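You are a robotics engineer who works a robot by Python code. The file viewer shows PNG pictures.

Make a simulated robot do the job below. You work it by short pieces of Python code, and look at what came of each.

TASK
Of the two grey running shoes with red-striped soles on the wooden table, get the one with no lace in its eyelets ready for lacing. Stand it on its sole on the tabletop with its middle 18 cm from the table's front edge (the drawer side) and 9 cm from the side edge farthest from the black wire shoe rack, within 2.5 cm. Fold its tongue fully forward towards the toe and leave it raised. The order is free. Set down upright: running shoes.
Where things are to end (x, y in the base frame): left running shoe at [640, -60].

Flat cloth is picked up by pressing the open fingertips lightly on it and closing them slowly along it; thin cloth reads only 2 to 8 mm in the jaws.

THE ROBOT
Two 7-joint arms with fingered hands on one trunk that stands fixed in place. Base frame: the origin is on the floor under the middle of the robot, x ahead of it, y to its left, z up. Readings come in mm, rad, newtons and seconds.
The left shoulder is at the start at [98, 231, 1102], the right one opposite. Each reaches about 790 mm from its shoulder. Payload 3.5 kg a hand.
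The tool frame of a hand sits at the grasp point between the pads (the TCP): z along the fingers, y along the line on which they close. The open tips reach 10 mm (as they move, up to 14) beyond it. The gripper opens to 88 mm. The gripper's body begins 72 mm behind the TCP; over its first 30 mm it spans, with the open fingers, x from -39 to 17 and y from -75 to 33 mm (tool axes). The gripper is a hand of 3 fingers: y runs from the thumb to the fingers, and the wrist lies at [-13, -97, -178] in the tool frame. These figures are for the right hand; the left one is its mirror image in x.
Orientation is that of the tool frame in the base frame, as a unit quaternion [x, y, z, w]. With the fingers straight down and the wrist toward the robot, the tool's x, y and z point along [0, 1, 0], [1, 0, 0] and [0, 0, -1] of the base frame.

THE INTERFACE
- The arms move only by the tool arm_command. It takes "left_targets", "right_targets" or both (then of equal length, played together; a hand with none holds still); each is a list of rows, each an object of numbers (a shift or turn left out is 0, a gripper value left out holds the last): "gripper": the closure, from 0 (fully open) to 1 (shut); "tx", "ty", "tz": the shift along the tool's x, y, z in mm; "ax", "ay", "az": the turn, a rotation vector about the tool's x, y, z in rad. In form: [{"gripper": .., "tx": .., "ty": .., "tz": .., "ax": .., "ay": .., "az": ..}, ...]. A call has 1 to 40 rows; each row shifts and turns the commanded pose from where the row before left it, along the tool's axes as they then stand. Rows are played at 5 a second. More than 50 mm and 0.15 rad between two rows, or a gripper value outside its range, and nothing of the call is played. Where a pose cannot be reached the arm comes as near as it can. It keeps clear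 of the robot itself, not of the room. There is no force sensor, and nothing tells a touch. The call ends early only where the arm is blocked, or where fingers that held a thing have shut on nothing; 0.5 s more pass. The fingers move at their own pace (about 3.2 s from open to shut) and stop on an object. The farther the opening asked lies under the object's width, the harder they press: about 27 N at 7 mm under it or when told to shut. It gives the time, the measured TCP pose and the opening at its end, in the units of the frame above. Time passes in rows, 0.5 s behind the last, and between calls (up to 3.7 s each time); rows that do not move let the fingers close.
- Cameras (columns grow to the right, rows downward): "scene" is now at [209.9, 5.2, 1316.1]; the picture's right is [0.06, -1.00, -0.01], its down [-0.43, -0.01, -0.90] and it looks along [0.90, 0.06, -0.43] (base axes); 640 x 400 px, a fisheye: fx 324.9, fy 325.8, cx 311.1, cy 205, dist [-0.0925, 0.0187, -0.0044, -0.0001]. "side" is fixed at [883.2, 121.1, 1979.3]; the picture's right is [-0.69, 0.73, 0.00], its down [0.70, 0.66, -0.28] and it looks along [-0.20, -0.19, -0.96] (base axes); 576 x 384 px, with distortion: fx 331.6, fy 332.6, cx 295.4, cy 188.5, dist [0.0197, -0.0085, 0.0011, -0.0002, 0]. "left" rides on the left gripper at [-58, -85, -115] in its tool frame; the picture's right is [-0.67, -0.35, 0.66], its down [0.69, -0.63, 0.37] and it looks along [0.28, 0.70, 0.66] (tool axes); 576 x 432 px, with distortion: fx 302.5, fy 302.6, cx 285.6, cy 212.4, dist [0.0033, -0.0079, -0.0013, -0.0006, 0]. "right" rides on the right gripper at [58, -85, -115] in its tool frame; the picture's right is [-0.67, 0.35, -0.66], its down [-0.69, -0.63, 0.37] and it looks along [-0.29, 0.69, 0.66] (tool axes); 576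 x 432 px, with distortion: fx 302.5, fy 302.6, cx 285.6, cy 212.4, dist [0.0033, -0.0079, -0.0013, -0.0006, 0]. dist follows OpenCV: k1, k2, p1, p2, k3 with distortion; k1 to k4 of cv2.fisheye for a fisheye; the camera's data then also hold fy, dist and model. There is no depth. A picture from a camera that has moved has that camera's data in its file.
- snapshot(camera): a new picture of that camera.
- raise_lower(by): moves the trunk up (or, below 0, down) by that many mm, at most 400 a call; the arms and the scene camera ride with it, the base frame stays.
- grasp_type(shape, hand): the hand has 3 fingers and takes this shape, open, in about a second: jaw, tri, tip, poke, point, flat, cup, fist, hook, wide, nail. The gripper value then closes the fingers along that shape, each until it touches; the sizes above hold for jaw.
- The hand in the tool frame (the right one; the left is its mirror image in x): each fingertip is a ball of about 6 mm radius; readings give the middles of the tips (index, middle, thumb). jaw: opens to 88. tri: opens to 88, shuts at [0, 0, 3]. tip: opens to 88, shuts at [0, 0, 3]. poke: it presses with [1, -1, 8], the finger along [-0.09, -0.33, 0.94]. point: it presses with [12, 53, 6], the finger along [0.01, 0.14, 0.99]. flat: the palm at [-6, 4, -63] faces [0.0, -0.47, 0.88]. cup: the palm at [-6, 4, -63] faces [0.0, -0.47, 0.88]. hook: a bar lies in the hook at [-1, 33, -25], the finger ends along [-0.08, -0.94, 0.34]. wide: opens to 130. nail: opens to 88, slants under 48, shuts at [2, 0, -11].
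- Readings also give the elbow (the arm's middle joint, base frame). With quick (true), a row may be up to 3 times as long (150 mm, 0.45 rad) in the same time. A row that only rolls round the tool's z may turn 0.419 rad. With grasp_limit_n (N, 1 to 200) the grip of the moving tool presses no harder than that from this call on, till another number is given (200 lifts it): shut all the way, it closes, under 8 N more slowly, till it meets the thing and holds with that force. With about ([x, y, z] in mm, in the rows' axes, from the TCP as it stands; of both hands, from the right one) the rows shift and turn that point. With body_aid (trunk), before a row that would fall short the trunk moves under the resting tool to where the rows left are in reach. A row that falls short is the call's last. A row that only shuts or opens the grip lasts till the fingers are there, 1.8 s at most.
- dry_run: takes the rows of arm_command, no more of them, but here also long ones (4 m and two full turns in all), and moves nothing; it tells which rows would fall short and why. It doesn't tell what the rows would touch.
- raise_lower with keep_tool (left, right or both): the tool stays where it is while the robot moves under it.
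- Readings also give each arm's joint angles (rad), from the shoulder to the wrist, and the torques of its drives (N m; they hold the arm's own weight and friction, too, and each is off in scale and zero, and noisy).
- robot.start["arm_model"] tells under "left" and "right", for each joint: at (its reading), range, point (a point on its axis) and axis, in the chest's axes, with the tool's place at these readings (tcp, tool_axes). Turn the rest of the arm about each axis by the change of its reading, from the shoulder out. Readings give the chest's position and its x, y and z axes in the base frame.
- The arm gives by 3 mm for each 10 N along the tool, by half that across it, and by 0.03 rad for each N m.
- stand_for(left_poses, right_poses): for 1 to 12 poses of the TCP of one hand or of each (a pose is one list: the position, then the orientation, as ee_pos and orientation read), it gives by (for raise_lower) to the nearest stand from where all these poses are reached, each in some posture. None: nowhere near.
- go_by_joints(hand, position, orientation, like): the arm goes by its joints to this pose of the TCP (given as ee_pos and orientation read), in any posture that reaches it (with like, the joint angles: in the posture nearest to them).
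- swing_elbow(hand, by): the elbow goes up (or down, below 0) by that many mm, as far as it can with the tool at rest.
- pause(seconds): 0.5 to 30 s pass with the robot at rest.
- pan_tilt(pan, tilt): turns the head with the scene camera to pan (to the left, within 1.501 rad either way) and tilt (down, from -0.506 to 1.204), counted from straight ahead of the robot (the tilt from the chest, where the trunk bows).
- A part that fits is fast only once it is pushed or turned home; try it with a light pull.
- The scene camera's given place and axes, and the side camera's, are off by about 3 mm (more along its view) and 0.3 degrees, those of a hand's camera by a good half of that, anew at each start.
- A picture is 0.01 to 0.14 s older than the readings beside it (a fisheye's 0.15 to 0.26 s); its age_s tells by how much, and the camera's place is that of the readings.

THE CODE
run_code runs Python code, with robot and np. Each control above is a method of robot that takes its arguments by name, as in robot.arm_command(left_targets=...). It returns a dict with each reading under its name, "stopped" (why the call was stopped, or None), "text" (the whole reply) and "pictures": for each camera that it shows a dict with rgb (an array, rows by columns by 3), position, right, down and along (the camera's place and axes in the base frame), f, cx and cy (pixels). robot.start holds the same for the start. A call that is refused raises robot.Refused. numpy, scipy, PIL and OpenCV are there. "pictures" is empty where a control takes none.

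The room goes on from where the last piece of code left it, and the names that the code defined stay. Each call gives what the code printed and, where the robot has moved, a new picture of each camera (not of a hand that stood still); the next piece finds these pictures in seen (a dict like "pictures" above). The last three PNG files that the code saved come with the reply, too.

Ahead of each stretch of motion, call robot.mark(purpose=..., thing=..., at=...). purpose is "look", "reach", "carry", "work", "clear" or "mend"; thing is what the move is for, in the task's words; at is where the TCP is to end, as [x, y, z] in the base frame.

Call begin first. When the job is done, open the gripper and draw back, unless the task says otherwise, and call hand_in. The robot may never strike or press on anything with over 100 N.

Request:
begin()

```text
The code runs in /workdir/runs/start0.
t: 0.0
left_ee_pos: [544.6, 145.6, 1237.1]
left_orientation: [0.706, 0.708, -0.001, 0.0]
left_grip_width: 87.6
left_shape: jaw
left_fingertips: [[-5.6, 49.1, 2.1], [8.7, 50.1, 3.2], [1.5, -50.1, 1.2]]
left_joint angles: [2.239, 1.058, -1.108, 1.471, 2.278, -2.161, 1.667]
left_joint torques: [10.96, 1.96, 4.39, -2.31, -0.25, -0.01, 0.13]
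left_elbow: [317.8, 366.0, 1264.9]
right_ee_pos: [384.9, -253.6, 1247.6]
right_orientation: [0.706, 0.708, 0.0, -0.001]
right_grip_width: 87.4
right_shape: jaw
right_fingertips: [[5.0, 49.2, 2.3], [-8.2, 50.1, 3.2], [-0.1, -49.7, 1.2]]
right_joint angles: [2.47, 1.609, -1.178, 1.96, -2.086, 2.283, -3.011]
right_joint torques: [6.08, -2.88, 3.29, -2.96, -0.26, -0.26, 0.05]
right_elbow: [185.3, -474.3, 1258.0]
trunk travel left (down, up): [-164.0, 290.0]
chest position: [41.1, 0.2, 1082.8]
chest axes: [[0.9746, 0.0003, -0.2239], [-0.0002, 1.0, 0.0005], [0.2239, -0.0004, 0.9746]]
head pan, tilt: [0.063, 0.216]
at 0 s; pictures: scene, right, left, side
```

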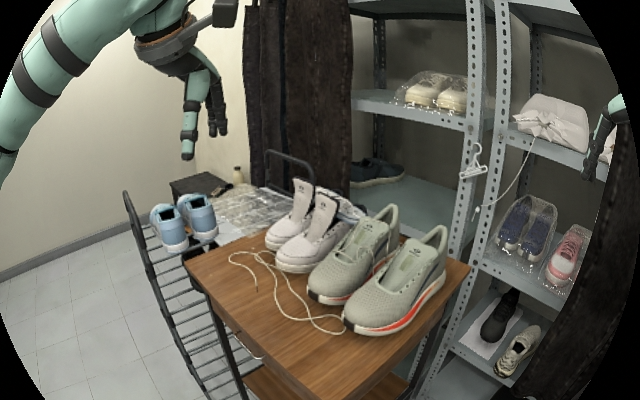

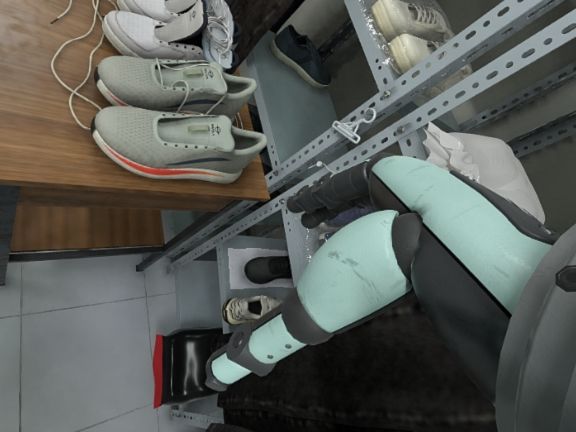

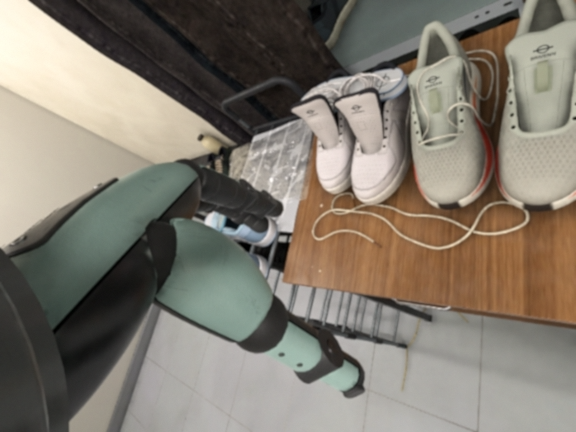

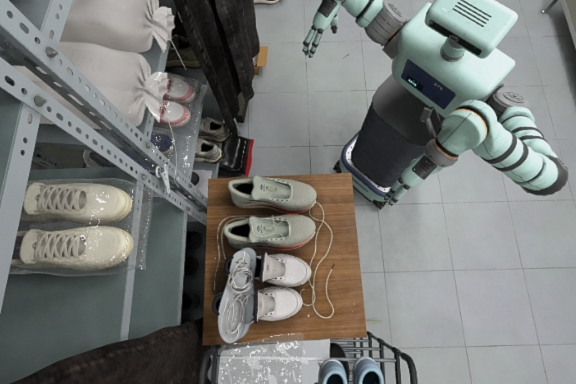

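```python
import cv2, json
from PIL import Image
print(robot.start.keys())
P0=robot.start['pictures']
for k,p in P0.items():
    print(k,{a:(b if a!='rgb' else b.shape) for a,b in p.items()})
def save(p,name,box=None,s=3):
    im=Image.fromarray(p['rgb'] if isinstance(p,dict) else p)
    if box: im=im.crop(box)
    im=im.resize((int(im.width*s),int(im.height*s)),Image.LANCZOS); im.save(name)
save(P0['scene'],'a.png',(160,140,500,400),4)
save(P0['side'],'b.png',(180,150,400,384),5)
save(P0['left'],'c.png',(270,0,576,340),3.5)
print(robot.start['arm_model'])
```

```text
dict_keys(['stopped', 'text', 't', 'left_ee_pos', 'left_orientation', 'left_grip_width', 'left_shape', 'left_fingertips', 'left_joint angles', 'left_joint torques', 'left_elbow', 'right_ee_pos', 'right_orientation', 'right_grip_width', 'right_shape', 'right_fingertips', 'right_joint angles', 'right_joint torques', 'right_elbow', 'trunk travel left (down, up)', 'chest position', 'chest axes', 'head pan, tilt', 'pictures', 'arm_model'])
scene {'position': array([ 209.9,    5.2, 1316.1]), 'right': array([ 0.0607, -0.998 , -0.0144]), 'down': array([-0.4277, -0.013 , -0.9038]), 'along': array([ 0.9019,  0.0611, -0.4277]), 'f': 324.9, 'cx': 311.1, 'cy': 205.0, 'fy': 325.8, 'dist': array([-0.0925,  0.0187, -0.0044, -0.0001]), 'model': 'fisheye', 'age_s': 0.166, 'rgb': (400, 640, 3)}
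right {'position': array([ 301.9, -195.9, 1362.7]), 'right': array([ 0.3492, -0.6716,  0.6534]), 'down': array([-0.6307, -0.6841, -0.3661]), 'along': array([ 0.6929, -0.2844, -0.6626]), 'f': 302.5, 'cx': 285.6, 'cy': 212.4, 'fy': 302.6, 'dist': array([ 0.0033, -0.0079, -0.0013, -0.0006,  0.    ]), 'model': 'radial', 'age_s': 0.021, 'rgb': (432, 576, 3)}
left {'position': array([ 460.4,   88.4, 1352.7]), 'right': array([-0.3484, -0.6711, -0.6544]), 'down': array([-0.6309,  0.6843, -0.3658]), 'along': array([ 0.6933,  0.2855, -0.6617]), 'f': 302.5, 'cx': 285.6, 'cy': 212.4, 'fy': 302.6, 'dist': array([ 0.0033, -0.0079, -0.0013, -0.0006,  0.    ]), 'model': 'radial', 'age_s': 0.029, 'rgb': (432, 576, 3)}
side {'position': array([ 883.2,  121.1, 1979.3]), 'right': array([-0.6873,  0.7264,  0.    ]), 'down': array([ 0.6969,  0.6594, -0.2818]), 'along': array([-0.2047, -0.1937, -0.9595]), 'f': 331.6, 'cx': 295.4, 'cy': 188.5, 'fy': 332.6, 'dist': array([ 0.0197, -0.0085,  0.0011, -0.0002,  0.    ]), 'model': 'radial', 'age_s': 0.093, 'rgb': (384, 576, 3)}
{'left': {'at': [2.23996, 1.05819, -1.10741, 1.47114, 2.27835, -2.16002, 1.66714], 'range': [[-1.15192, 2.96706], [-0.40143, 2.56563], [-2.56563, 2.56563], [0.03491, 2.51327], [-2.86234, 2.86234], [-2.86234, 2.86234], [-3.00197, 3.00197]], 'point': [[36.1, 173.5, 0.5], [51.7, 231.4, 31.4], [102.9, 278.7, 88.7], [228.4, 365.0, 237.3], [267.8, 311.1, 306.2], [318.1, 159.4, 416.8], [360.3, 159.4, 381.5]], 'axis': [[0.0009, -0.9555, -0.2951], [-0.6229, -0.2314, 0.7473], [-0.5674, -0.524, -0.6352], [0.7979, -0.1594, -0.5813], [-0.2588, 0.7804, -0.5692], [-0.9368, 0.0822, -0.3401], [-0.7669, 0.0003, 0.6418]], 'slides': [False, False, False, False, False, False, False], 'tcp': [452.7, 146.6, 265.5], 'tool_axes': [[-0.0007, 1.0, -0.0013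], [0.9741, 0.0009, 0.2262], [0.2262, -0.0011, -0.9741]]}, 'right': {'at': [2.46999, 1.60954, -1.17827, 1.96035, -2.08619, 2.28202, -3.01087], 'range': [[-1.15192, 2.96706], [-0.40143, 2.56563], [-2.56563, 2.56563], [0.03491, 2.51327], [-2.86234, 2.86234], [-2.86234, 2.86234], [-3.00197, 3.00197]], 'point': [[36.1, -172.5, 0.7], [48.4, -229.4, 34.7], [62.7, -307.3, 78.0], [103.6, -474.6, 202.9], [126.5, -419.4, 277.9], [160.3, -264.8, 390.9], [202.5, -264.8, 355.6]], 'axis': [[-0.0011, -0.9552, 0.296], [0.7848, -0.1843, -0.5918], [0.1591, -0.8629, 0.4797], [-0.9542, -0.0097, 0.299], [0.174, 0.7951, 0.581], [0.3109, 0.8587, -0.4074], [0.7667, 0.0004, -0.642]], 'slides': [False, False, False, False, False, False, False], 'tcp': [294.9, -252.1, 239.6], 'tool_axes': [[-0.0002, 1.0, 0.0003], [0.9741, 0.0001, 0.226], [0.226, 0.0003, -0.9741]]}}
at 0 s; pictures: a.png, b.png, c.png
```

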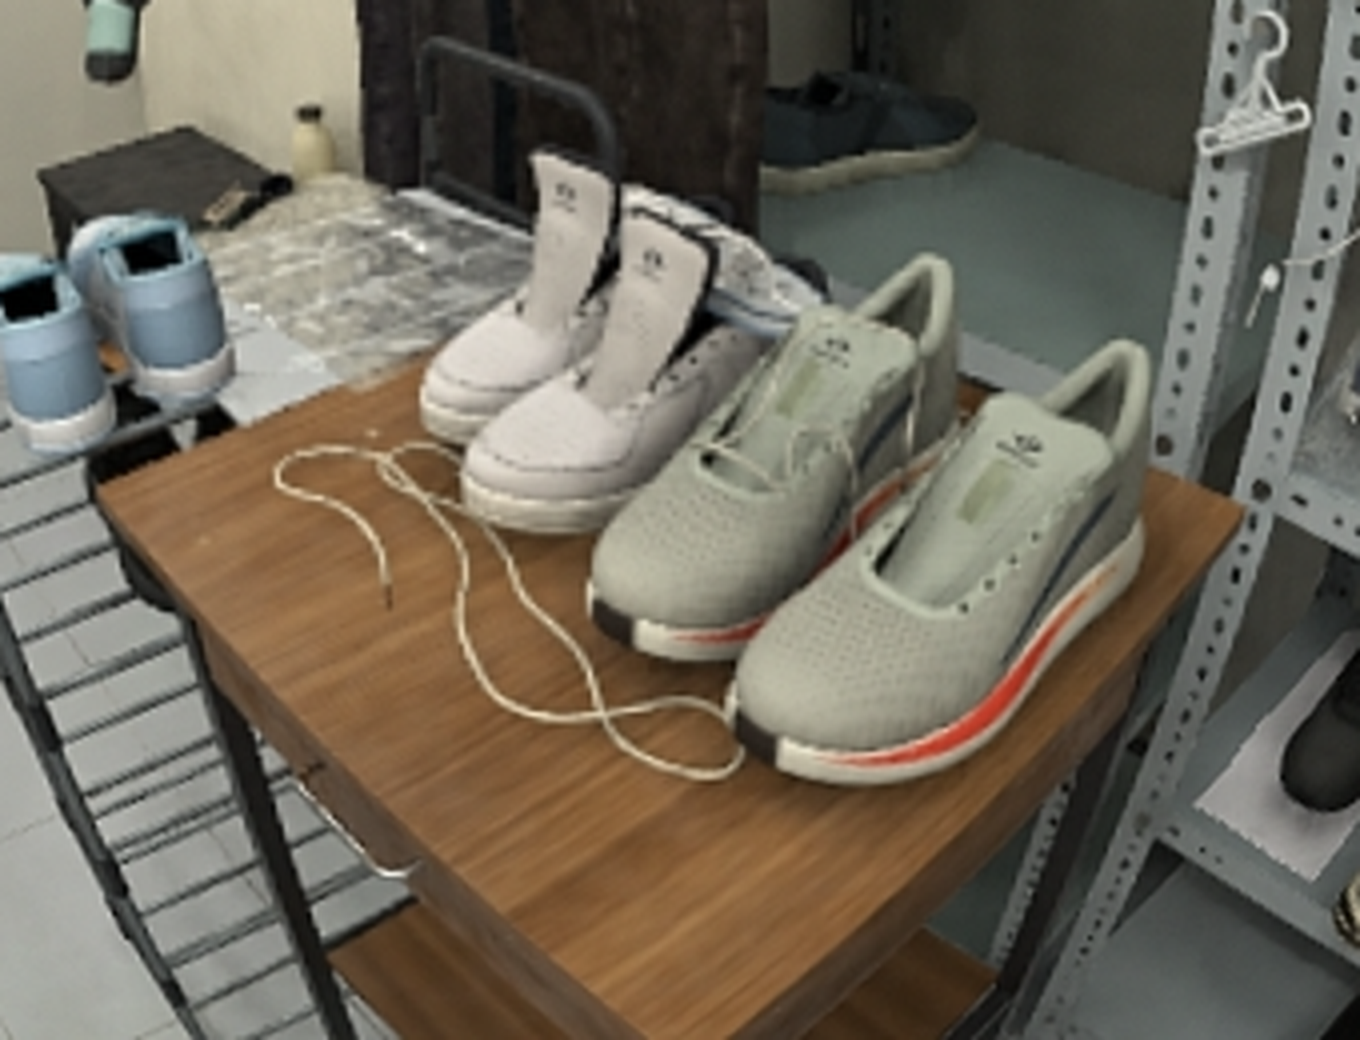

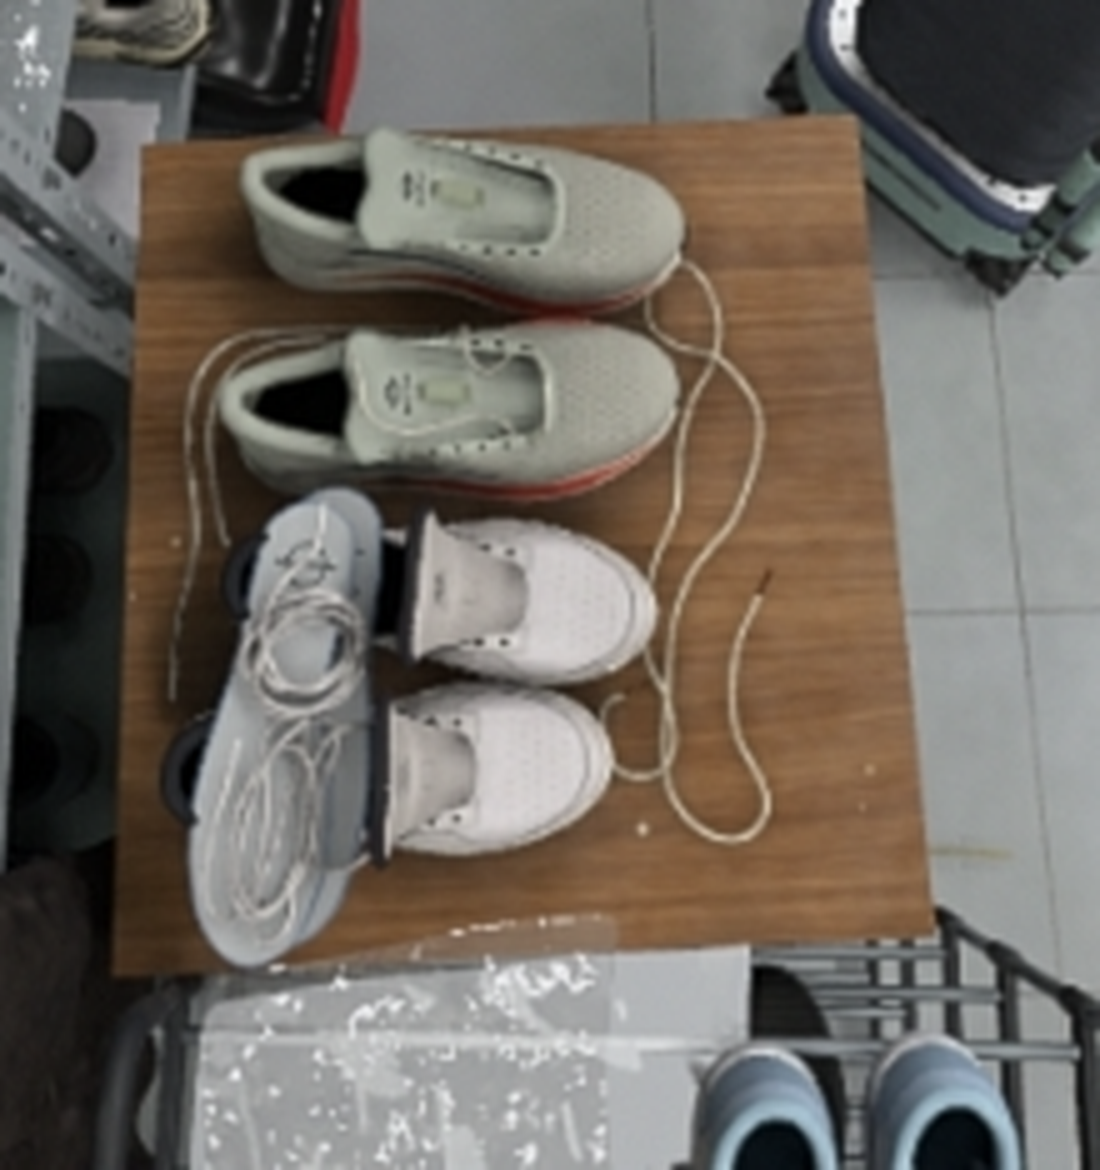

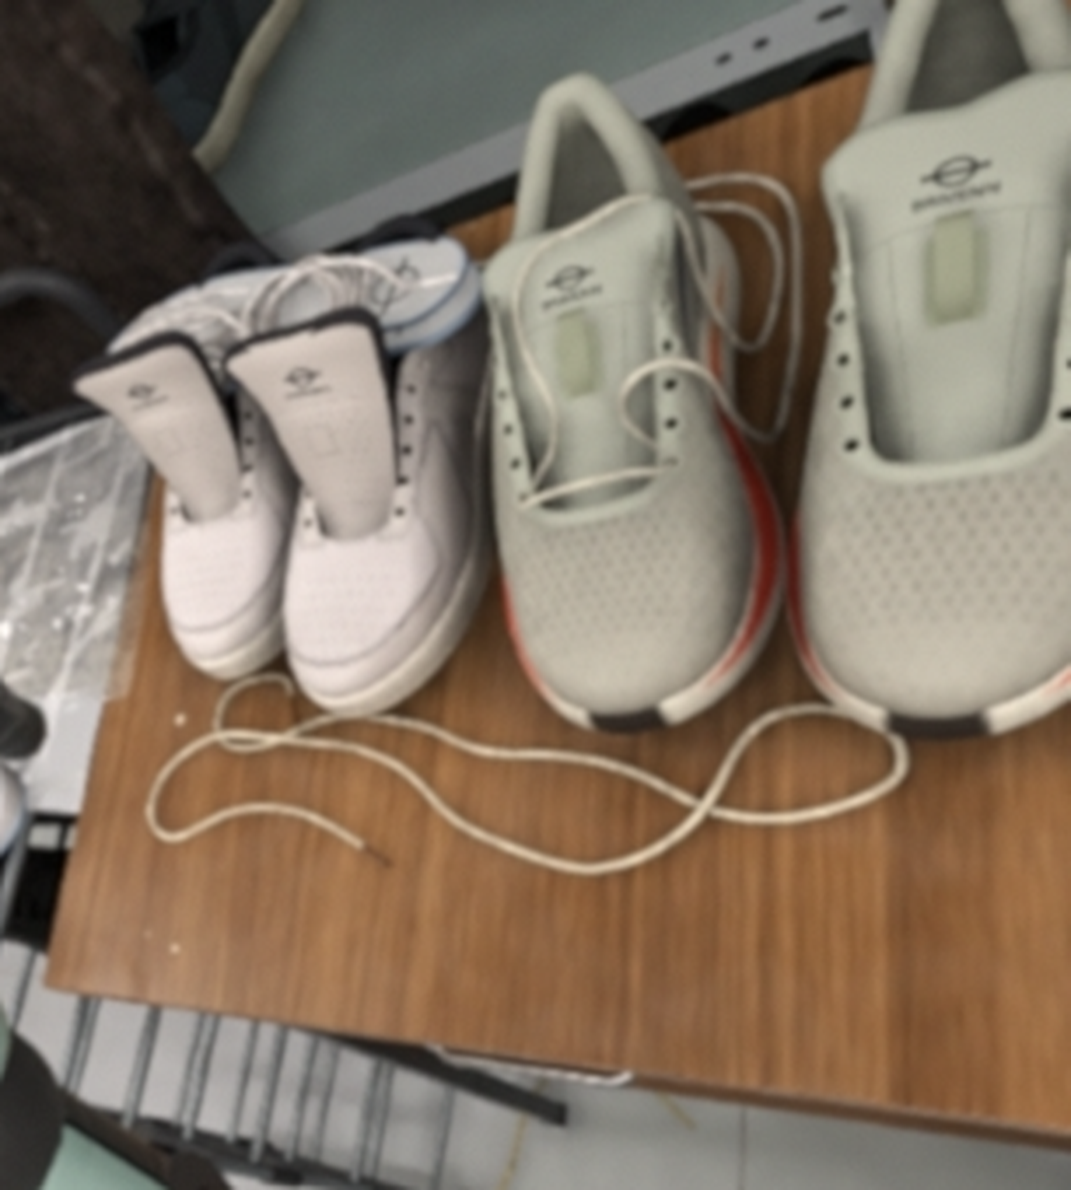

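```python
def K(p): return np.array([[p['f'],0,p['cx']],[0,p['fy'],p['cy']],[0,0,1.]])
def Rc(p): return np.stack([p['right'],p['down'],p['along']],1)
def ray(p,uv):
    a=np.array([[uv]],float)
    if p['model']=='fisheye': n=cv2.fisheye.undistortPoints(a,K(p),np.array(p['dist'],float))[0,0]
    else: n=cv2.undistortPoints(a,K(p),np.array(p['dist'],float))[0,0]
    d=Rc(p)@np.array([n[0],n[1],1]); return np.array(p['position']),d/np.linalg.norm(d)
def proj(p,X):
    X=np.atleast_2d(np.array(X,float)); Xc=np.linalg.solve(Rc(p),(X-p['position']).T).T
    if p['model']=='fisheye': uv,_=cv2.fisheye.projectPoints(Xc[None].copy(),np.zeros(3),np.zeros(3),K(p),np.array(p['dist'],float))
    else: uv,_=cv2.projectPoints(Xc.copy(),np.zeros(3),np.zeros(3),K(p),np.array(p['dist'],float))
    return uv.reshape(-1,2)
def tri(*obs):
    A=np.zeros((3,3));b=np.zeros(3)
    for p,uv in obs:
        o,d=ray(p,uv);M=np.eye(3)-np.outer(d,d);A+=M;b+=M@o
    X=np.linalg.solve(A,b)
    return X.round(1),[np.round(proj(p,X)[0]-uv,1) for p,uv in obs]
def onz(p,uv,z):
    o,d=ray(p,uv); return (o+d*(z-o[2])/d[2]).round(1)
sc,si,L,Rr=P0['scene'],P0['side'],P0['left'],P0['right']
A=lambda u,v:(160+u/4-.5,140+v/4-.5)
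B=lambda u,v:(180+u/5-.5,150+v/5-.5)
C=lambda u,v:(270+u/3.5-.5,v/3.5-.5)
print('front-left corner',tri((sc,A(96,487)),(si,B(935,935)),(L,C(47,985))))
print('back-right corner',tri((sc,A(1245,510)),(si,B(142,146)),(Rr,(269,198))))
save(Rr,'a.png',(60,30,300,230),5.5)
save(L,'b.png',(476,0,576,230),6)
save(si,'c.png',(215,165,335,230),11)
```

```text
front-left corner (array([837.1, 387.8, 850.5]), [array([-0.2, -0.1]), array([1.1, 0.4]), array([ 1.2, -1.3])])
back-right corner (array([ 830. , -359.4,  851.7]), [array([-1.1,  0. ]), array([ 0. , -0.3]), array([0.6, 0.6])])
at 0 s; pictures: a.png, b.png, c.png
```

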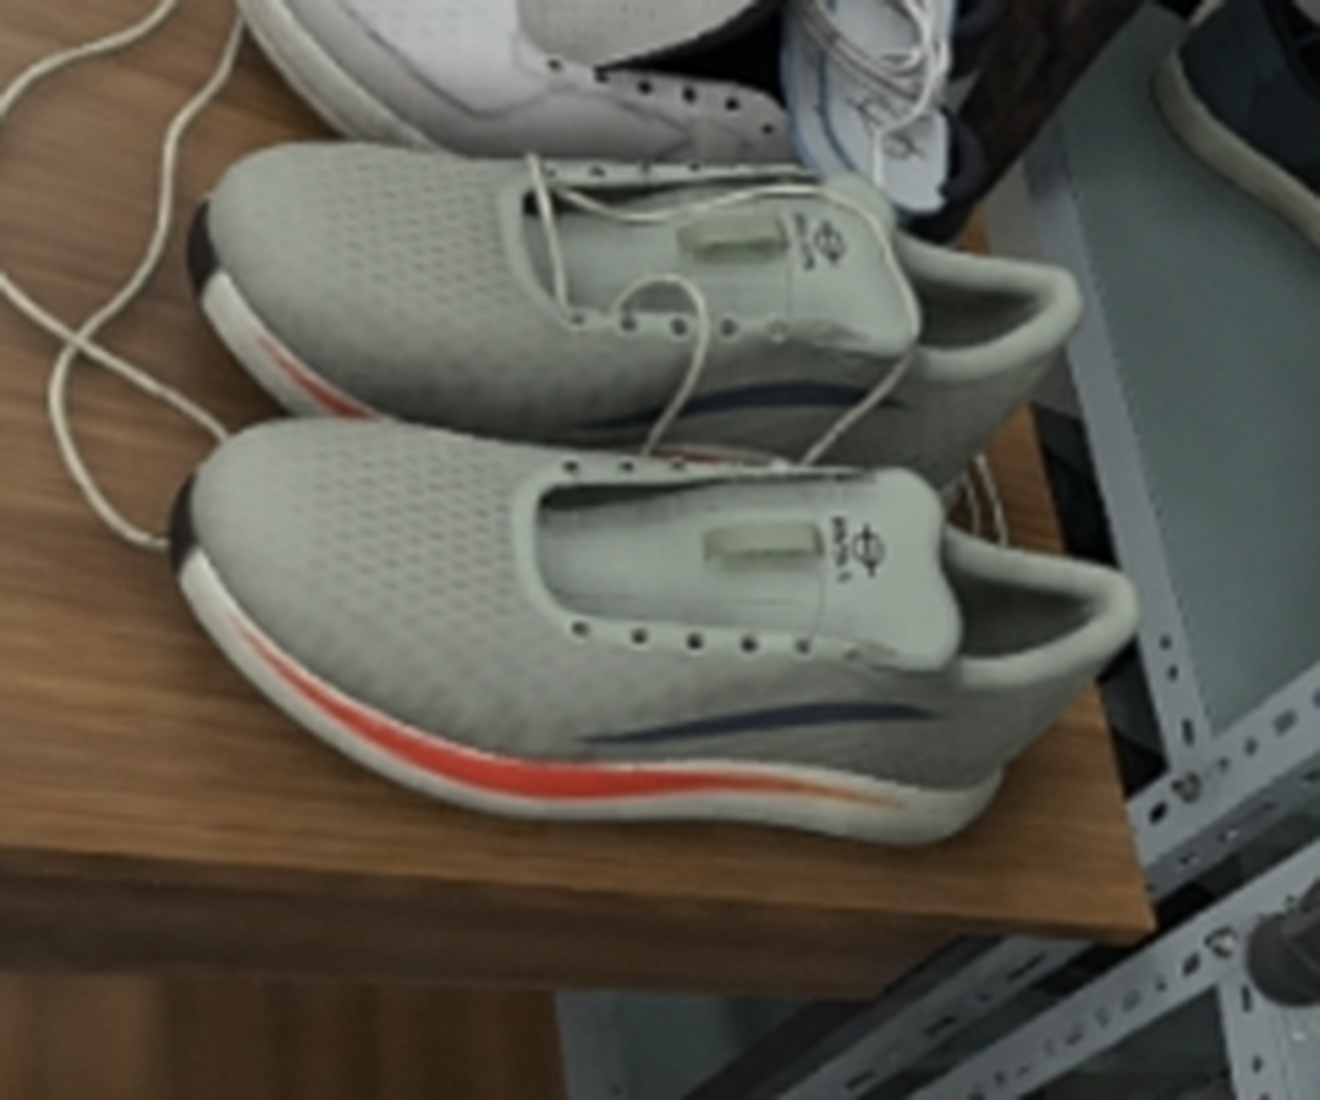

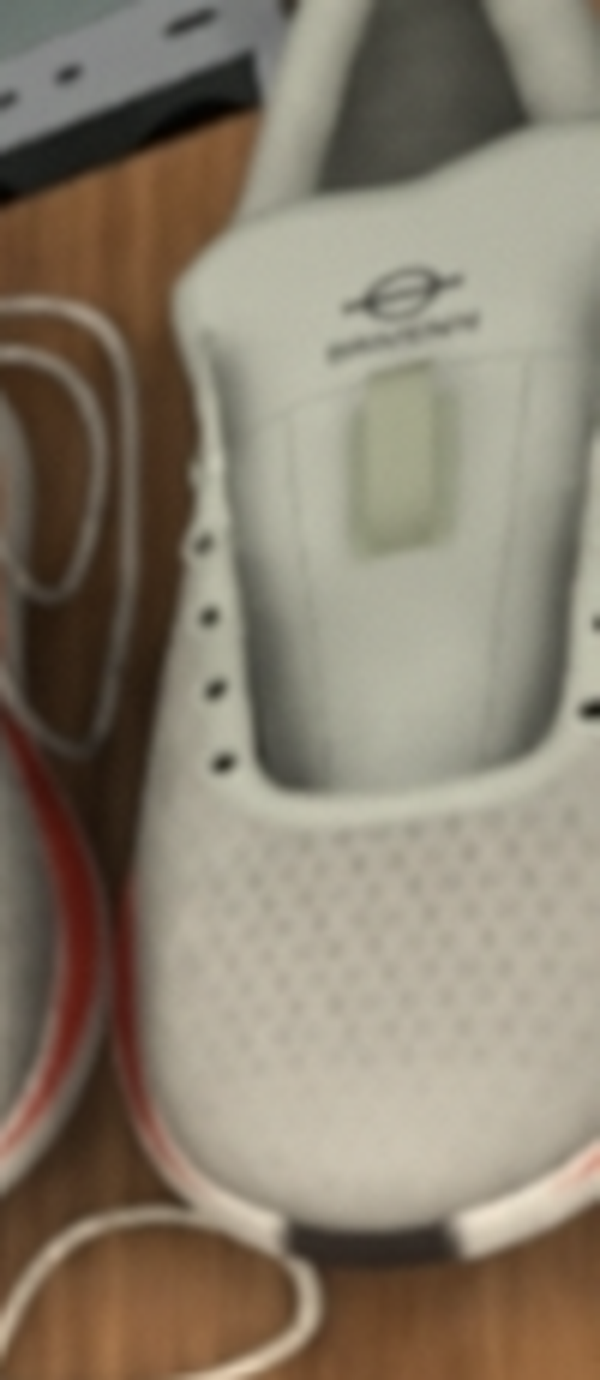

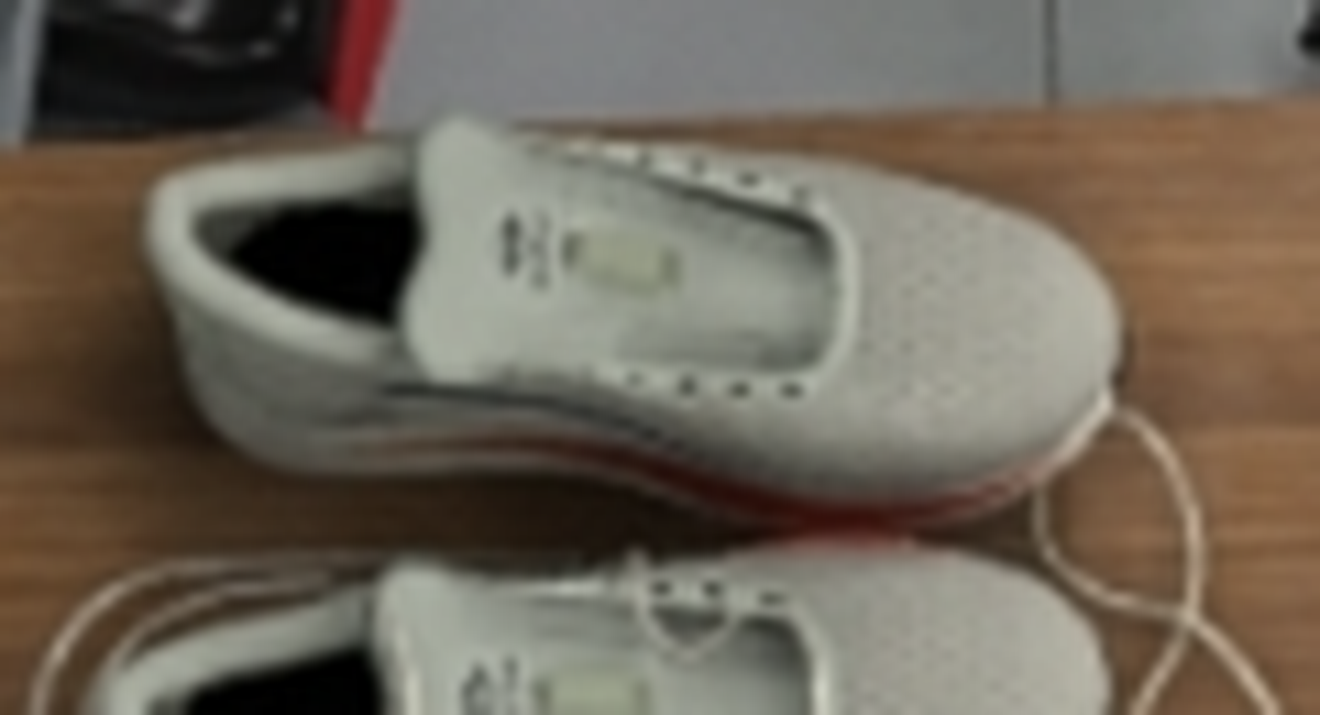

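```python
ZT=851
cs={n:onz(si,B(*uv),ZT) for n,uv in dict(FL=(935,935),BR=(142,146),FR=(856,116),BL=(112,975)).items()}
print(cs)
fr=cs['FR'];eb=(cs['BR']-fr);print(np.linalg.norm(eb));eb/=np.linalg.norm(eb);el=cs['FL']-fr;print(np.linalg.norm(el));el/=np.linalg.norm(el)
print(eb,el,eb@el,'goal',fr+180*eb+90*el)
D=lambda u,v:(60+u/5.5-.5,30+v/5.5-.5)
E=lambda u,v:(476+u/6-.5,v/6-.5)
F=lambda u,v:(215+u/11-.5,165+v/11-.5)
def T(X): 
    d=np.array(X)-fr; return np.round([d@eb,d@el,d[2]],1)
lm={}
for n,obs in dict(
 logo=[(sc,A(1027,441)),(si,F(510,245)),(L,E(405,293)),(Rr,D(868,550))],
 eyeR1=[(sc,A(963,608)),(si,F(800,193)),(L,E(590,710)),(Rr,D(581,629))],
 eyeL1=[(sc,A(870,551)),(si,F(793,390)),(L,E(223,763)),(Rr,D(571,467))],
 eyeR2=[(sc,A(990,583)),(si,F(748,180)),(Rr,D(639,636))],
 eyeR3=[(sc,A(1014,560)),(si,F(697,168)),(Rr,D(695,641))],
 eyeR4=[(sc,A(1036,537)),(si,F(644,158)),(Rr,D(749,644))],
 eyeL2=[(si,F(740,389)),(L,E(216,689)),(Rr,D(627,467))],
 eyeL3=[(si,F(687,386)),(L,E(209,617)),(Rr,D(679,465))],
 toe=[(sc,A(755,738)),(L,E(370,1243)),(Rr,D(180,520))],
 heeltop=[(sc,A(1128,345)),(si,F(160,210)),(Rr,D(1128,595))],
 notch=[(si,F(420,245)),(L,E(410,183)),(Rr,D(942,560))],
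 earR=[(si,F(445,130)),(Rr,D(945,655)),(sc,A(1108,450))],
 earL=[(si,F(420,360)),(Rr,D(915,478)),(sc,A(995,398))],
 throat=[(si,F(845,290)),(L,E(410,805)),(Rr,D(520,550))],
 ).items():
    X,e=tri(*obs); lm[n]=X; print(n,X,T(X),e)
```

```text
{'FL': array([838.4, 384.4, 851. ]), 'BR': array([ 830.8, -358.8,  851. ]), 'FR': array([462.9,  -2.9, 851. ]), 'BL': array([1206.4,   27.9,  851. ])}
511.87422283213283
539.4455857637543
[ 0.71873125 -0.69528799  0.        ] [0.69608504 0.71795935 0.        ] 0.0011095567210078277 goal [654.91927824 -63.43549722 851.        ]
logo [ 739.6 -165.7  967.4] [312.1  75.7 116.4] [array([-1.4,  0.7]), array([0.1, 0.4]), array([ 2.9, -3.8]), array([-0.1,  0.1])]
eyeR1 [ 662.5 -124.8  926.2] [228.2  51.4  75.2] [array([-1.6,  0. ]), array([0.1, 0.7]), array([ 4.3, -3.5]), array([-0.5,  0.5])]
eyeL1 [707.9 -84.3 926.5] [232.7 112.1  75.5] [array([-1.8, -0.2]), array([0. , 0.5]), array([ 3.3, -3. ]), array([-0.5,  0.6])]
eyeR2 [ 670.2 -139.2  935.2] [243.8  46.4  84.2] [array([-0.9, -0.2]), array([-0. , -0.2]), array([0.4, 0.7])]
eyeR3 [ 679.3 -151.6  941.6] [258.9  43.9  90.6] [array([-1. , -0.3]), array([-0.1, -0.3]), array([0.3, 0.7])]
eyeR4 [ 689.  -163.5  947.7] [274.2  42.1  96.7] [array([-1.1, -0.3]), array([-0. , -0.3]), array([0.4, 0.8])]
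eyeL2 [719.7 -93.6 933. ] [247.6 113.6  82. ] [array([0.2, 0.8]), array([ 2.2, -2.5]), array([-1.1, -0.1])]
eyeL3 [ 730.8 -103.9  939.7] [262.8 114.   88.7] [array([0.3, 0.8]), array([ 2.2, -2.7]), array([-1.,  0.])]
toe [623.8 -27.4 880.9] [132.7  94.4  29.9] [array([-2.2, -0.3]), array([ 1.7, -2. ]), array([-0.1,  1.1])]
heeltop [ 802.4 -239.3  988.7] [408.4  66.6 137.7] [array([-0.2,  0.2]), array([0.3, 0.2]), array([0.8, 0.2])]
notch [ 757.8 -183.6  970.5] [337.6  75.5 119.5] [array([0.1, 0.5]), array([ 1. , -2.5]), array([-1. ,  0.3])]
earR [ 727.2 -207.   970.7] [331.9  37.4 119.7] [array([-0.4, -0.6]), array([-0.2,  0.1]), array([-1.1,  0.1])]
earL [ 780.8 -159.5  970. ] [337.4 108.9 119. ] [array([0.3, 0.2]), array([0.4, 0.5]), array([ 0. , -0.2])]
throat [674.  -94.1 921. ] [215.1  81.5  70. ] [array([0.3, 0.8]), array([ 2.8, -2. ]), array([-0.4, -0.2])]
at 0 s; pictures: none, as the robot has not moved
```

```python
def W(a,b,h=0): return fr+a*eb+b*el+np.array([0,0,h])
def rect(p,h=0,a0=-20,a1=480,b0=-30,b1=330,s=2.6):
    aa,bb=np.meshgrid(np.arange(a0,a1,1/s),np.arange(b1,b0,-1/s))
    X=fr+aa.reshape(-1,1)*eb+bb.reshape(-1,1)*el+np.array([0,0,h])
    uv=proj(p,X).reshape(aa.shape+(2,)).astype(np.float32)
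    im=cv2.remap(p['rgb'],uv[...,0],uv[...,1],cv2.INTER_CUBIC)
    for a in range(0,a1,50):
        x=int((a-a0)*s);cv2.line(im,(x,0),(x,im.shape[0]),(0,255,255),1);cv2.putText(im,str(a),(x+2,14),0,.5,(255,255,0),1)
    for b in range(0,b1,50):
        y=int((b1-b)*s);cv2.line(im,(0,y),(im.shape[1],y),(0,255,255),1);cv2.putText(im,str(b),(2,y-2),0,.5,(255,255,0),1)
    return im
Image.fromarray(rect(si,2)).save('a.png');Image.fromarray(rect(Rr,2)).save('b.png');Image.fromarray(rect(sc,2)).save('c.png')
print('hanger',tri((sc,(477,148)),(Rr,(369,114))))
print(T([640,-60,851]))
```

```text
hanger (array([ 894.5, -343.4, 1145.8]), [array([-0., -0.]), array([-0.,  0.])])
[167.   82.3   0. ]
at 0 s; pictures: a.png, b.png, c.png
```

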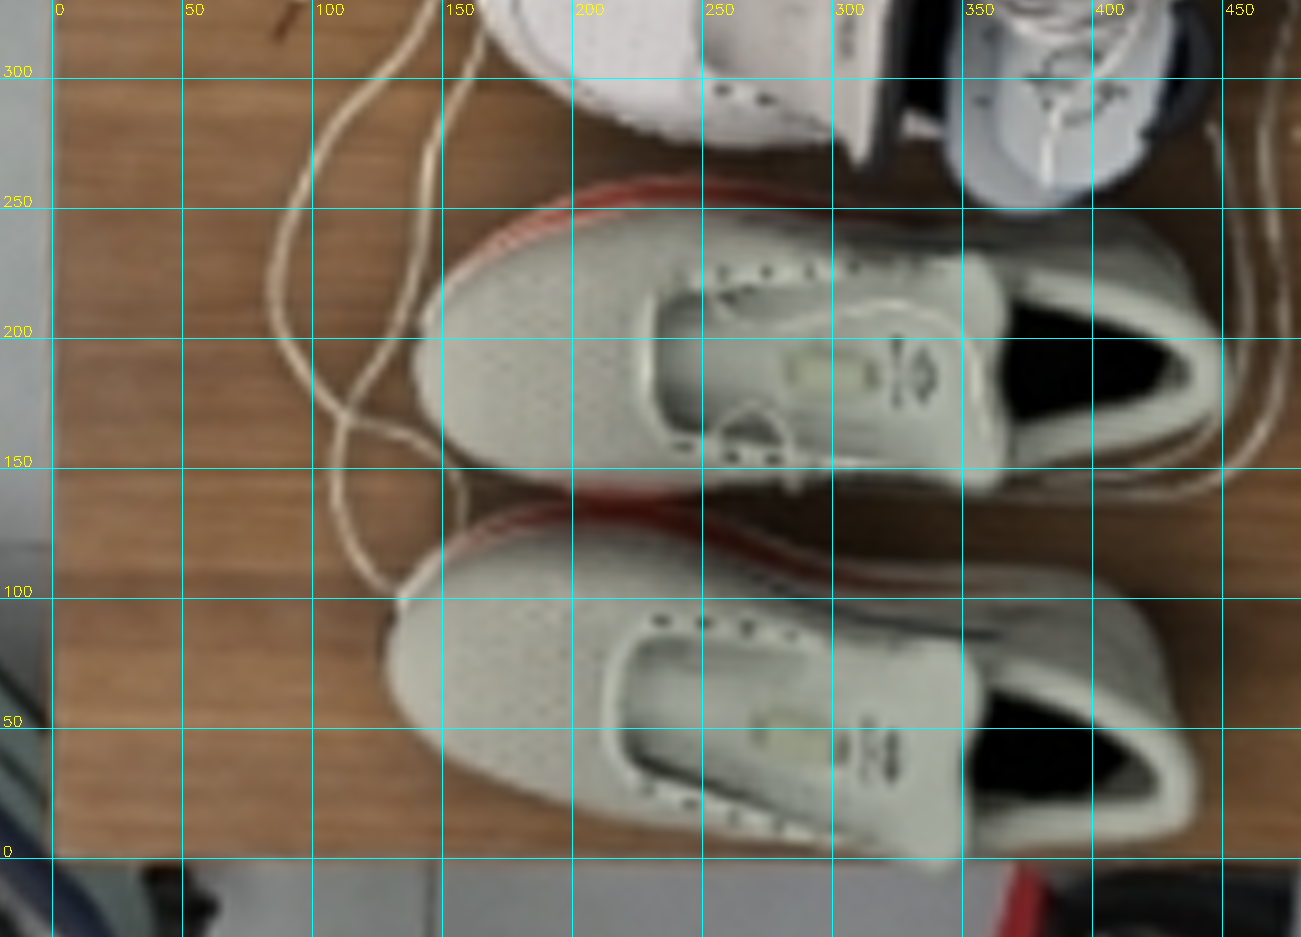

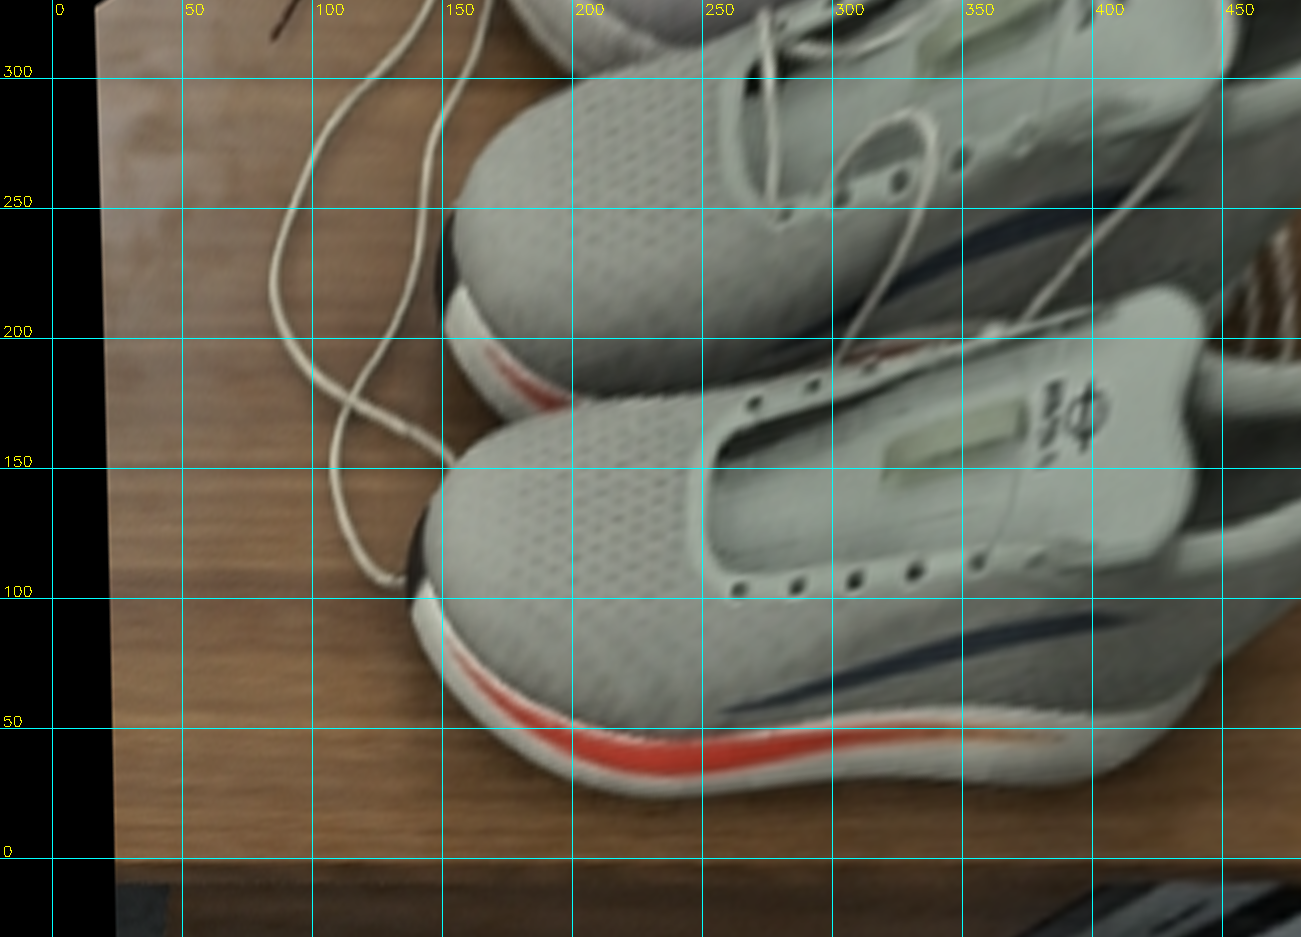

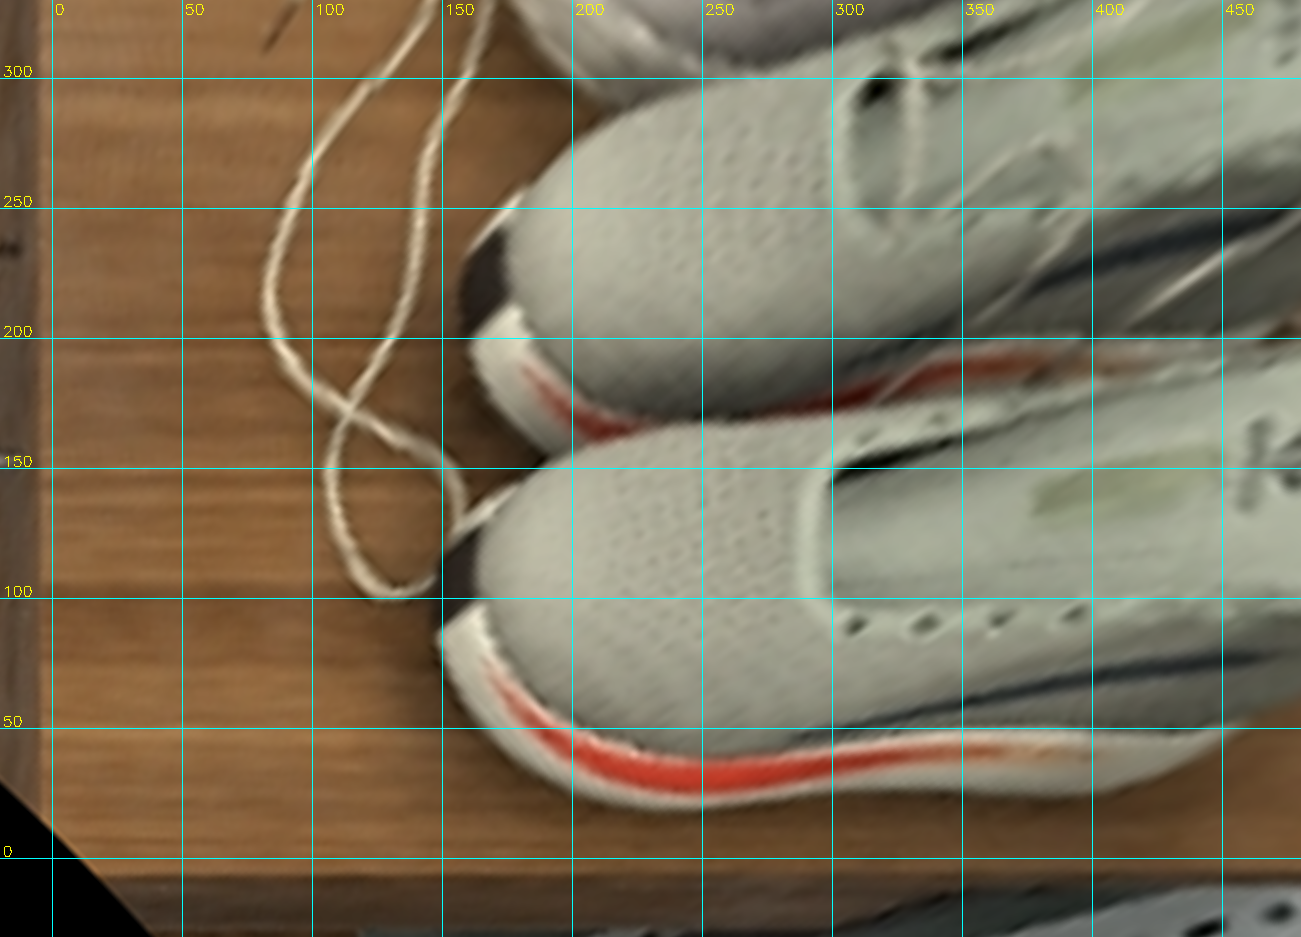

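```python
from scipy.spatial.transform import Rotation as Ro, Slerp
for n,obs in dict(stripeF=[(sc,A(1003,668)),(Rr,D(575,741))],stripeB=[(sc,A(1122,484)),(Rr,D(945,715))],eyeR5=[(sc,A(1058,517)),(Rr,D(803,647))]).items():
    X,e=tri(*obs); print(n,X,T(X),e)
up=np.array([0,0,1.])
def axes(deg):
    r=Ro.from_rotvec(up*np.radians(deg)); h=r.apply(eb); return h,np.cross(up,h)
def mk(y,z):
    y=np.array(y,float);z=np.array(z,float);z/=np.linalg.norm(z);y=y-z*(y@z);y/=np.linalg.norm(y)
    return Ro.from_matrix(np.stack([np.cross(y,z),y,z],1))
def rows_of(start,poses):
    p,R=start;out=[]
    for q in poses:
        t=R.inv().apply(q[0]-p);a=(R.inv()*q[1]).as_rotvec()
        r=dict(tx=t[0],ty=t[1],tz=t[2],ax=a[0],ay=a[1],az=a[2])
        if len(q)>2 and q[2] is not None: r['gripper']=q[2]
        out.append({k:float(v) for k,v in r.items()});p,R=q[0],q[1]
    return out
cmd=(np.array(robot.start['right_ee_pos']),Ro.from_quat(robot.start['right_orientation']))
h0,l0=axes(-4.5)
Rg=mk(l0,-up)
G=W(286,77,72);print(G)
print(robot.dry_run(right_targets=rows_of(cmd,[(G+up*100,Rg),(G,Rg),(W(186,60,90),Rg)]))['text'])
h1,l1=axes(5)
for tilt in (0,15,30):
    t=np.radians(tilt);Rt=mk(h1,-up*np.cos(t)-h1*np.sin(t))
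    print(tilt,robot.stand_for(right_poses=[list(W(245,80,100))+list(Rt.as_quat())])['text'])
print(robot.stand_for(right_poses=[list(G)+list(Rg.as_quat())])['text'])
```

```text
stripeF [ 644.4 -147.4  905. ] [230.9  22.6  54. ] [array([-0.5, -0.9]), array([-0.4,  1.1])]
stripeB [ 728.9 -221.9  949.1] [343.5  27.9  98.1] [array([-0.1, -0.3]), array([-0.1,  0.3])]
eyeR5 [ 693.2 -175.2  957.8] [285.3  36.6 106.8] [array([-0.5, -1. ]), array([-0.4,  1.2])]
[ 722.05568526 -146.46949576  923.        ]
right hand would fall short: row 1, 2, 3 (row 1: joint 7 at its end (1 is at the shoulder); short by 204.0 mm and 0.349 rad; another posture of the arm reaches the last pose; with body_aid the robot looks for a place from which the rows are in reach)
right fingertips at the last pose, as now bent (base frame): [[672.0, -53.0, 941.0], [682.0, -63.0, 940.0], [601.0, -122.0, 942.0]]
0 by: -100.0
15 by: -100.0
30 by: None
by: -100.0
at 0 s; pictures: scene, side
```

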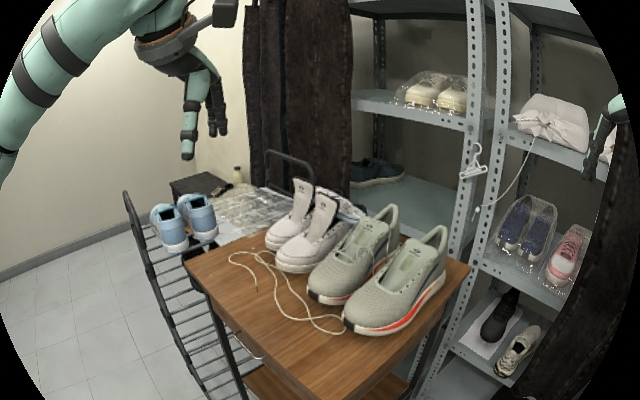

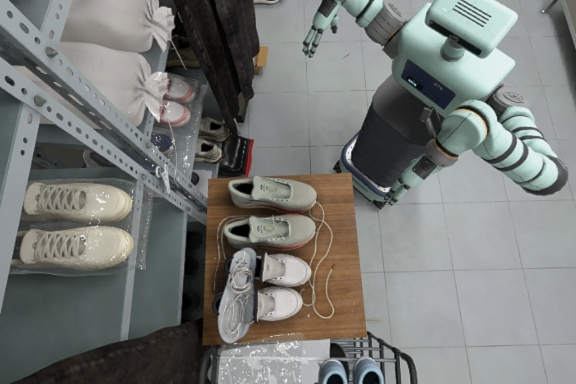

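```python
from scipy.optimize import least_squares
AM=robot.start['arm_model']
def fk(q,hand='right',chest=None):
    m=AM[hand];R=np.eye(3);t=np.zeros(3);pts=[]
    for i in range(7):
        p=np.array(m['point'][i]);a=np.array(m['axis'][i]);a=a/np.linalg.norm(a)
        pts.append(R@p+t)
        Ri=cv2.Rodrigues(a*(q[i]-m['at'][i]))[0]
        t=t+R@(p-Ri@p);R=R@Ri
    P=R@np.array(m['tcp'])+t;M=R@np.array(m['tool_axes']).T
    cp,cR=chest
    return cp+cR@P,cR@M,np.array([cp+cR@p for p in pts])
def chest_of(r): return np.array(r['chest position']),np.array(r['chest axes']).T
ch0=chest_of(robot.start)
q0=np.array(robot.start['right_joint angles'])
print(fk(q0,'right',ch0))
def ik(P,R,qs,hand='right',chest=ch0,w=0.5):
    rg=np.array(AM[hand]['range']);Rm=R.as_matrix()
    def f(q):
        p,M,_=fk(q,hand,chest);return np.r_[p-P,200*Ro.from_matrix(M@Rm.T).as_rotvec(),w*(q-qs)]
    s=least_squares(f,np.clip(qs,rg[:,0]+1e-3,rg[:,1]-1e-3),bounds=(rg[:,0],rg[:,1]),max_nfev=60)
    return s.x,np.linalg.norm(s.fun[:6])
rng=np.random.default_rng(0)
def sols(P,R,hand='right',chest=ch0,n=25):
    rg=np.array(AM[hand]['range']);out=[];best=1e9
    for i in range(n):
        q,e=ik(P,R,rng.uniform(rg[:,0],rg[:,1]),hand,chest);best=min(best,e)
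        if e<2: out.append((min((q-rg[:,0]).min(),(rg[:,1]-q).min()),q))
    out.sort(key=lambda a:-a[0]);print('best',round(best,1))
    for m,q in out[:8]: print(round(m,2),q.round(2),fk(q,hand,chest)[2][3].round())
    return out
print('grasp');s=sols(G,Rg)
print('place');s=sols(W(186,80,72),Rg)
print('tongue');s=sols(W(245,80,100),mk(h1,-up))
for P_,R_ in [(W(186,80,72),Rg),(G+up*100,Rg),(G+np.array([60,0,0]),Rg),(G+np.array([100,0,0]),Rg),(G+np.array([140,0,0]),Rg)]:
    print(robot.stand_for(right_poses=[list(P_)+list(R_.as_quat())])['text'])
```

```text
(array([ 382.06368971, -251.74181278, 1250.17965901]), array([[-4.23061042e-04,  9.99960684e-01,  1.30543064e-03],
       [ 9.99999587e-01,  3.97532661e-04,  9.75461172e-04],
       [ 1.05534096e-03,  1.30570324e-03, -9.99960389e-01]]), array([[  76.47429   , -172.28945   , 1075.31318   ],
       [  96.08572407, -229.19932331, 1105.66731014],
       [ 119.7683315 , -307.08938417, 1144.65119903],
       [ 187.69988667, -474.36100863, 1257.19245887],
       [ 226.77092764, -419.17268593, 1325.19498622],
       [ 284.91390355, -264.59074972, 1427.84737545],
       [ 318.10092721, -264.55122598, 1383.96709464]]))
grasp
best 0.0
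0.81 [ 1.45  0.55 -0.48  0.85  1.56 -1.52  0.08] [ 390. -297. 1031.]
0.81 [ 1.45  0.54 -0.46  0.85  1.54 -1.53  0.08] [ 390. -295. 1029.]
0.8 [ 1.41  0.4  -0.11  0.85  1.29 -1.69  0.05] [ 390. -266. 1009.]
0.68 [ 1.41  0.28  0.17  0.85  1.07 -1.8  -0.01] [ 389. -239. 1001.]
0.67 [ 1.41  0.27  0.19  0.85  1.06 -1.8  -0.01] [ 389. -237. 1000.]
0.66 [ 1.41  0.26  0.22  0.85  1.03 -1.81 -0.02] [ 389. -234. 1000.]
0.59 [ 1.5   0.63 -0.7   0.85 -2.24  1.4   2.42] [ 390. -309. 1048.]
0.44 [ 1.46  0.57 -0.53  0.85 -2.43  1.5   2.35] [ 390. -300. 1034.]
place
best 0.0
1.1 [ 1.43  0.7  -0.81  1.34  1.61 -1.42  0.51] [ 380. -334. 1033.]
1.09 [ 1.42  0.69 -0.79  1.34  1.61 -1.43  0.51] [ 380. -333. 1030.]
1.08 [ 1.41  0.68 -0.76  1.34  1.59 -1.46  0.51] [ 379. -331. 1025.]
1.0 [ 1.76  0.86 -1.43  1.35  1.87 -0.97  0.44] [ 380. -345. 1125.]
0.72 [ 2.    0.84 -1.84  1.35  2.11 -0.7   0.29] [ 376. -325. 1180.]
0.25 [ 1.36  0.62 -0.65  1.33 -2.5   1.54  2.75] [ 378. -322. 1009.]
0.14 [ 1.44  0.71 -0.83  1.34 -2.32  1.4   2.86] [ 380. -336. 1036.]
0.09 [ 2.32  0.63 -2.47  1.33 -0.24  0.4   2.48] [ 363. -254. 1246.]
tongue
best 0.0
0.87 [ 1.82  0.57 -1.34  1.03  1.64 -1.89  2.13] [ 400. -260. 1122.]
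0.68 [ 1.61  0.45 -0.82  1.03  1.32 -2.18  2.1 ] [ 401. -247. 1059.]
0.58 [ 1.52  0.33 -0.53  1.02  1.08 -2.28  2.02] [ 396. -226. 1028.]
0.38 [ 1.45 -0.02  0.13  1.02  0.28 -2.2   1.59] [ 374. -150.  992.]
0.23 [ 1.52  0.34 -0.55  1.02  2.59  2.28 -2.77] [ 396. -227. 1029.]
0.23 [ 1.5  -0.17  0.44  1.02 -0.12 -2.05  1.36] [ 361. -113.  996.]
0.21 [ 1.5  -0.19  0.48  1.02 -0.16 -2.03  1.34] [ 360. -109.  998.]
0.17 [ 1.54  0.37 -0.63  1.02  2.69  2.25 -2.71] [ 398. -234. 1038.]
by: -100.0
by: -100.0
by: None
by: None
by: None
at 0 s; pictures: scene, side
```

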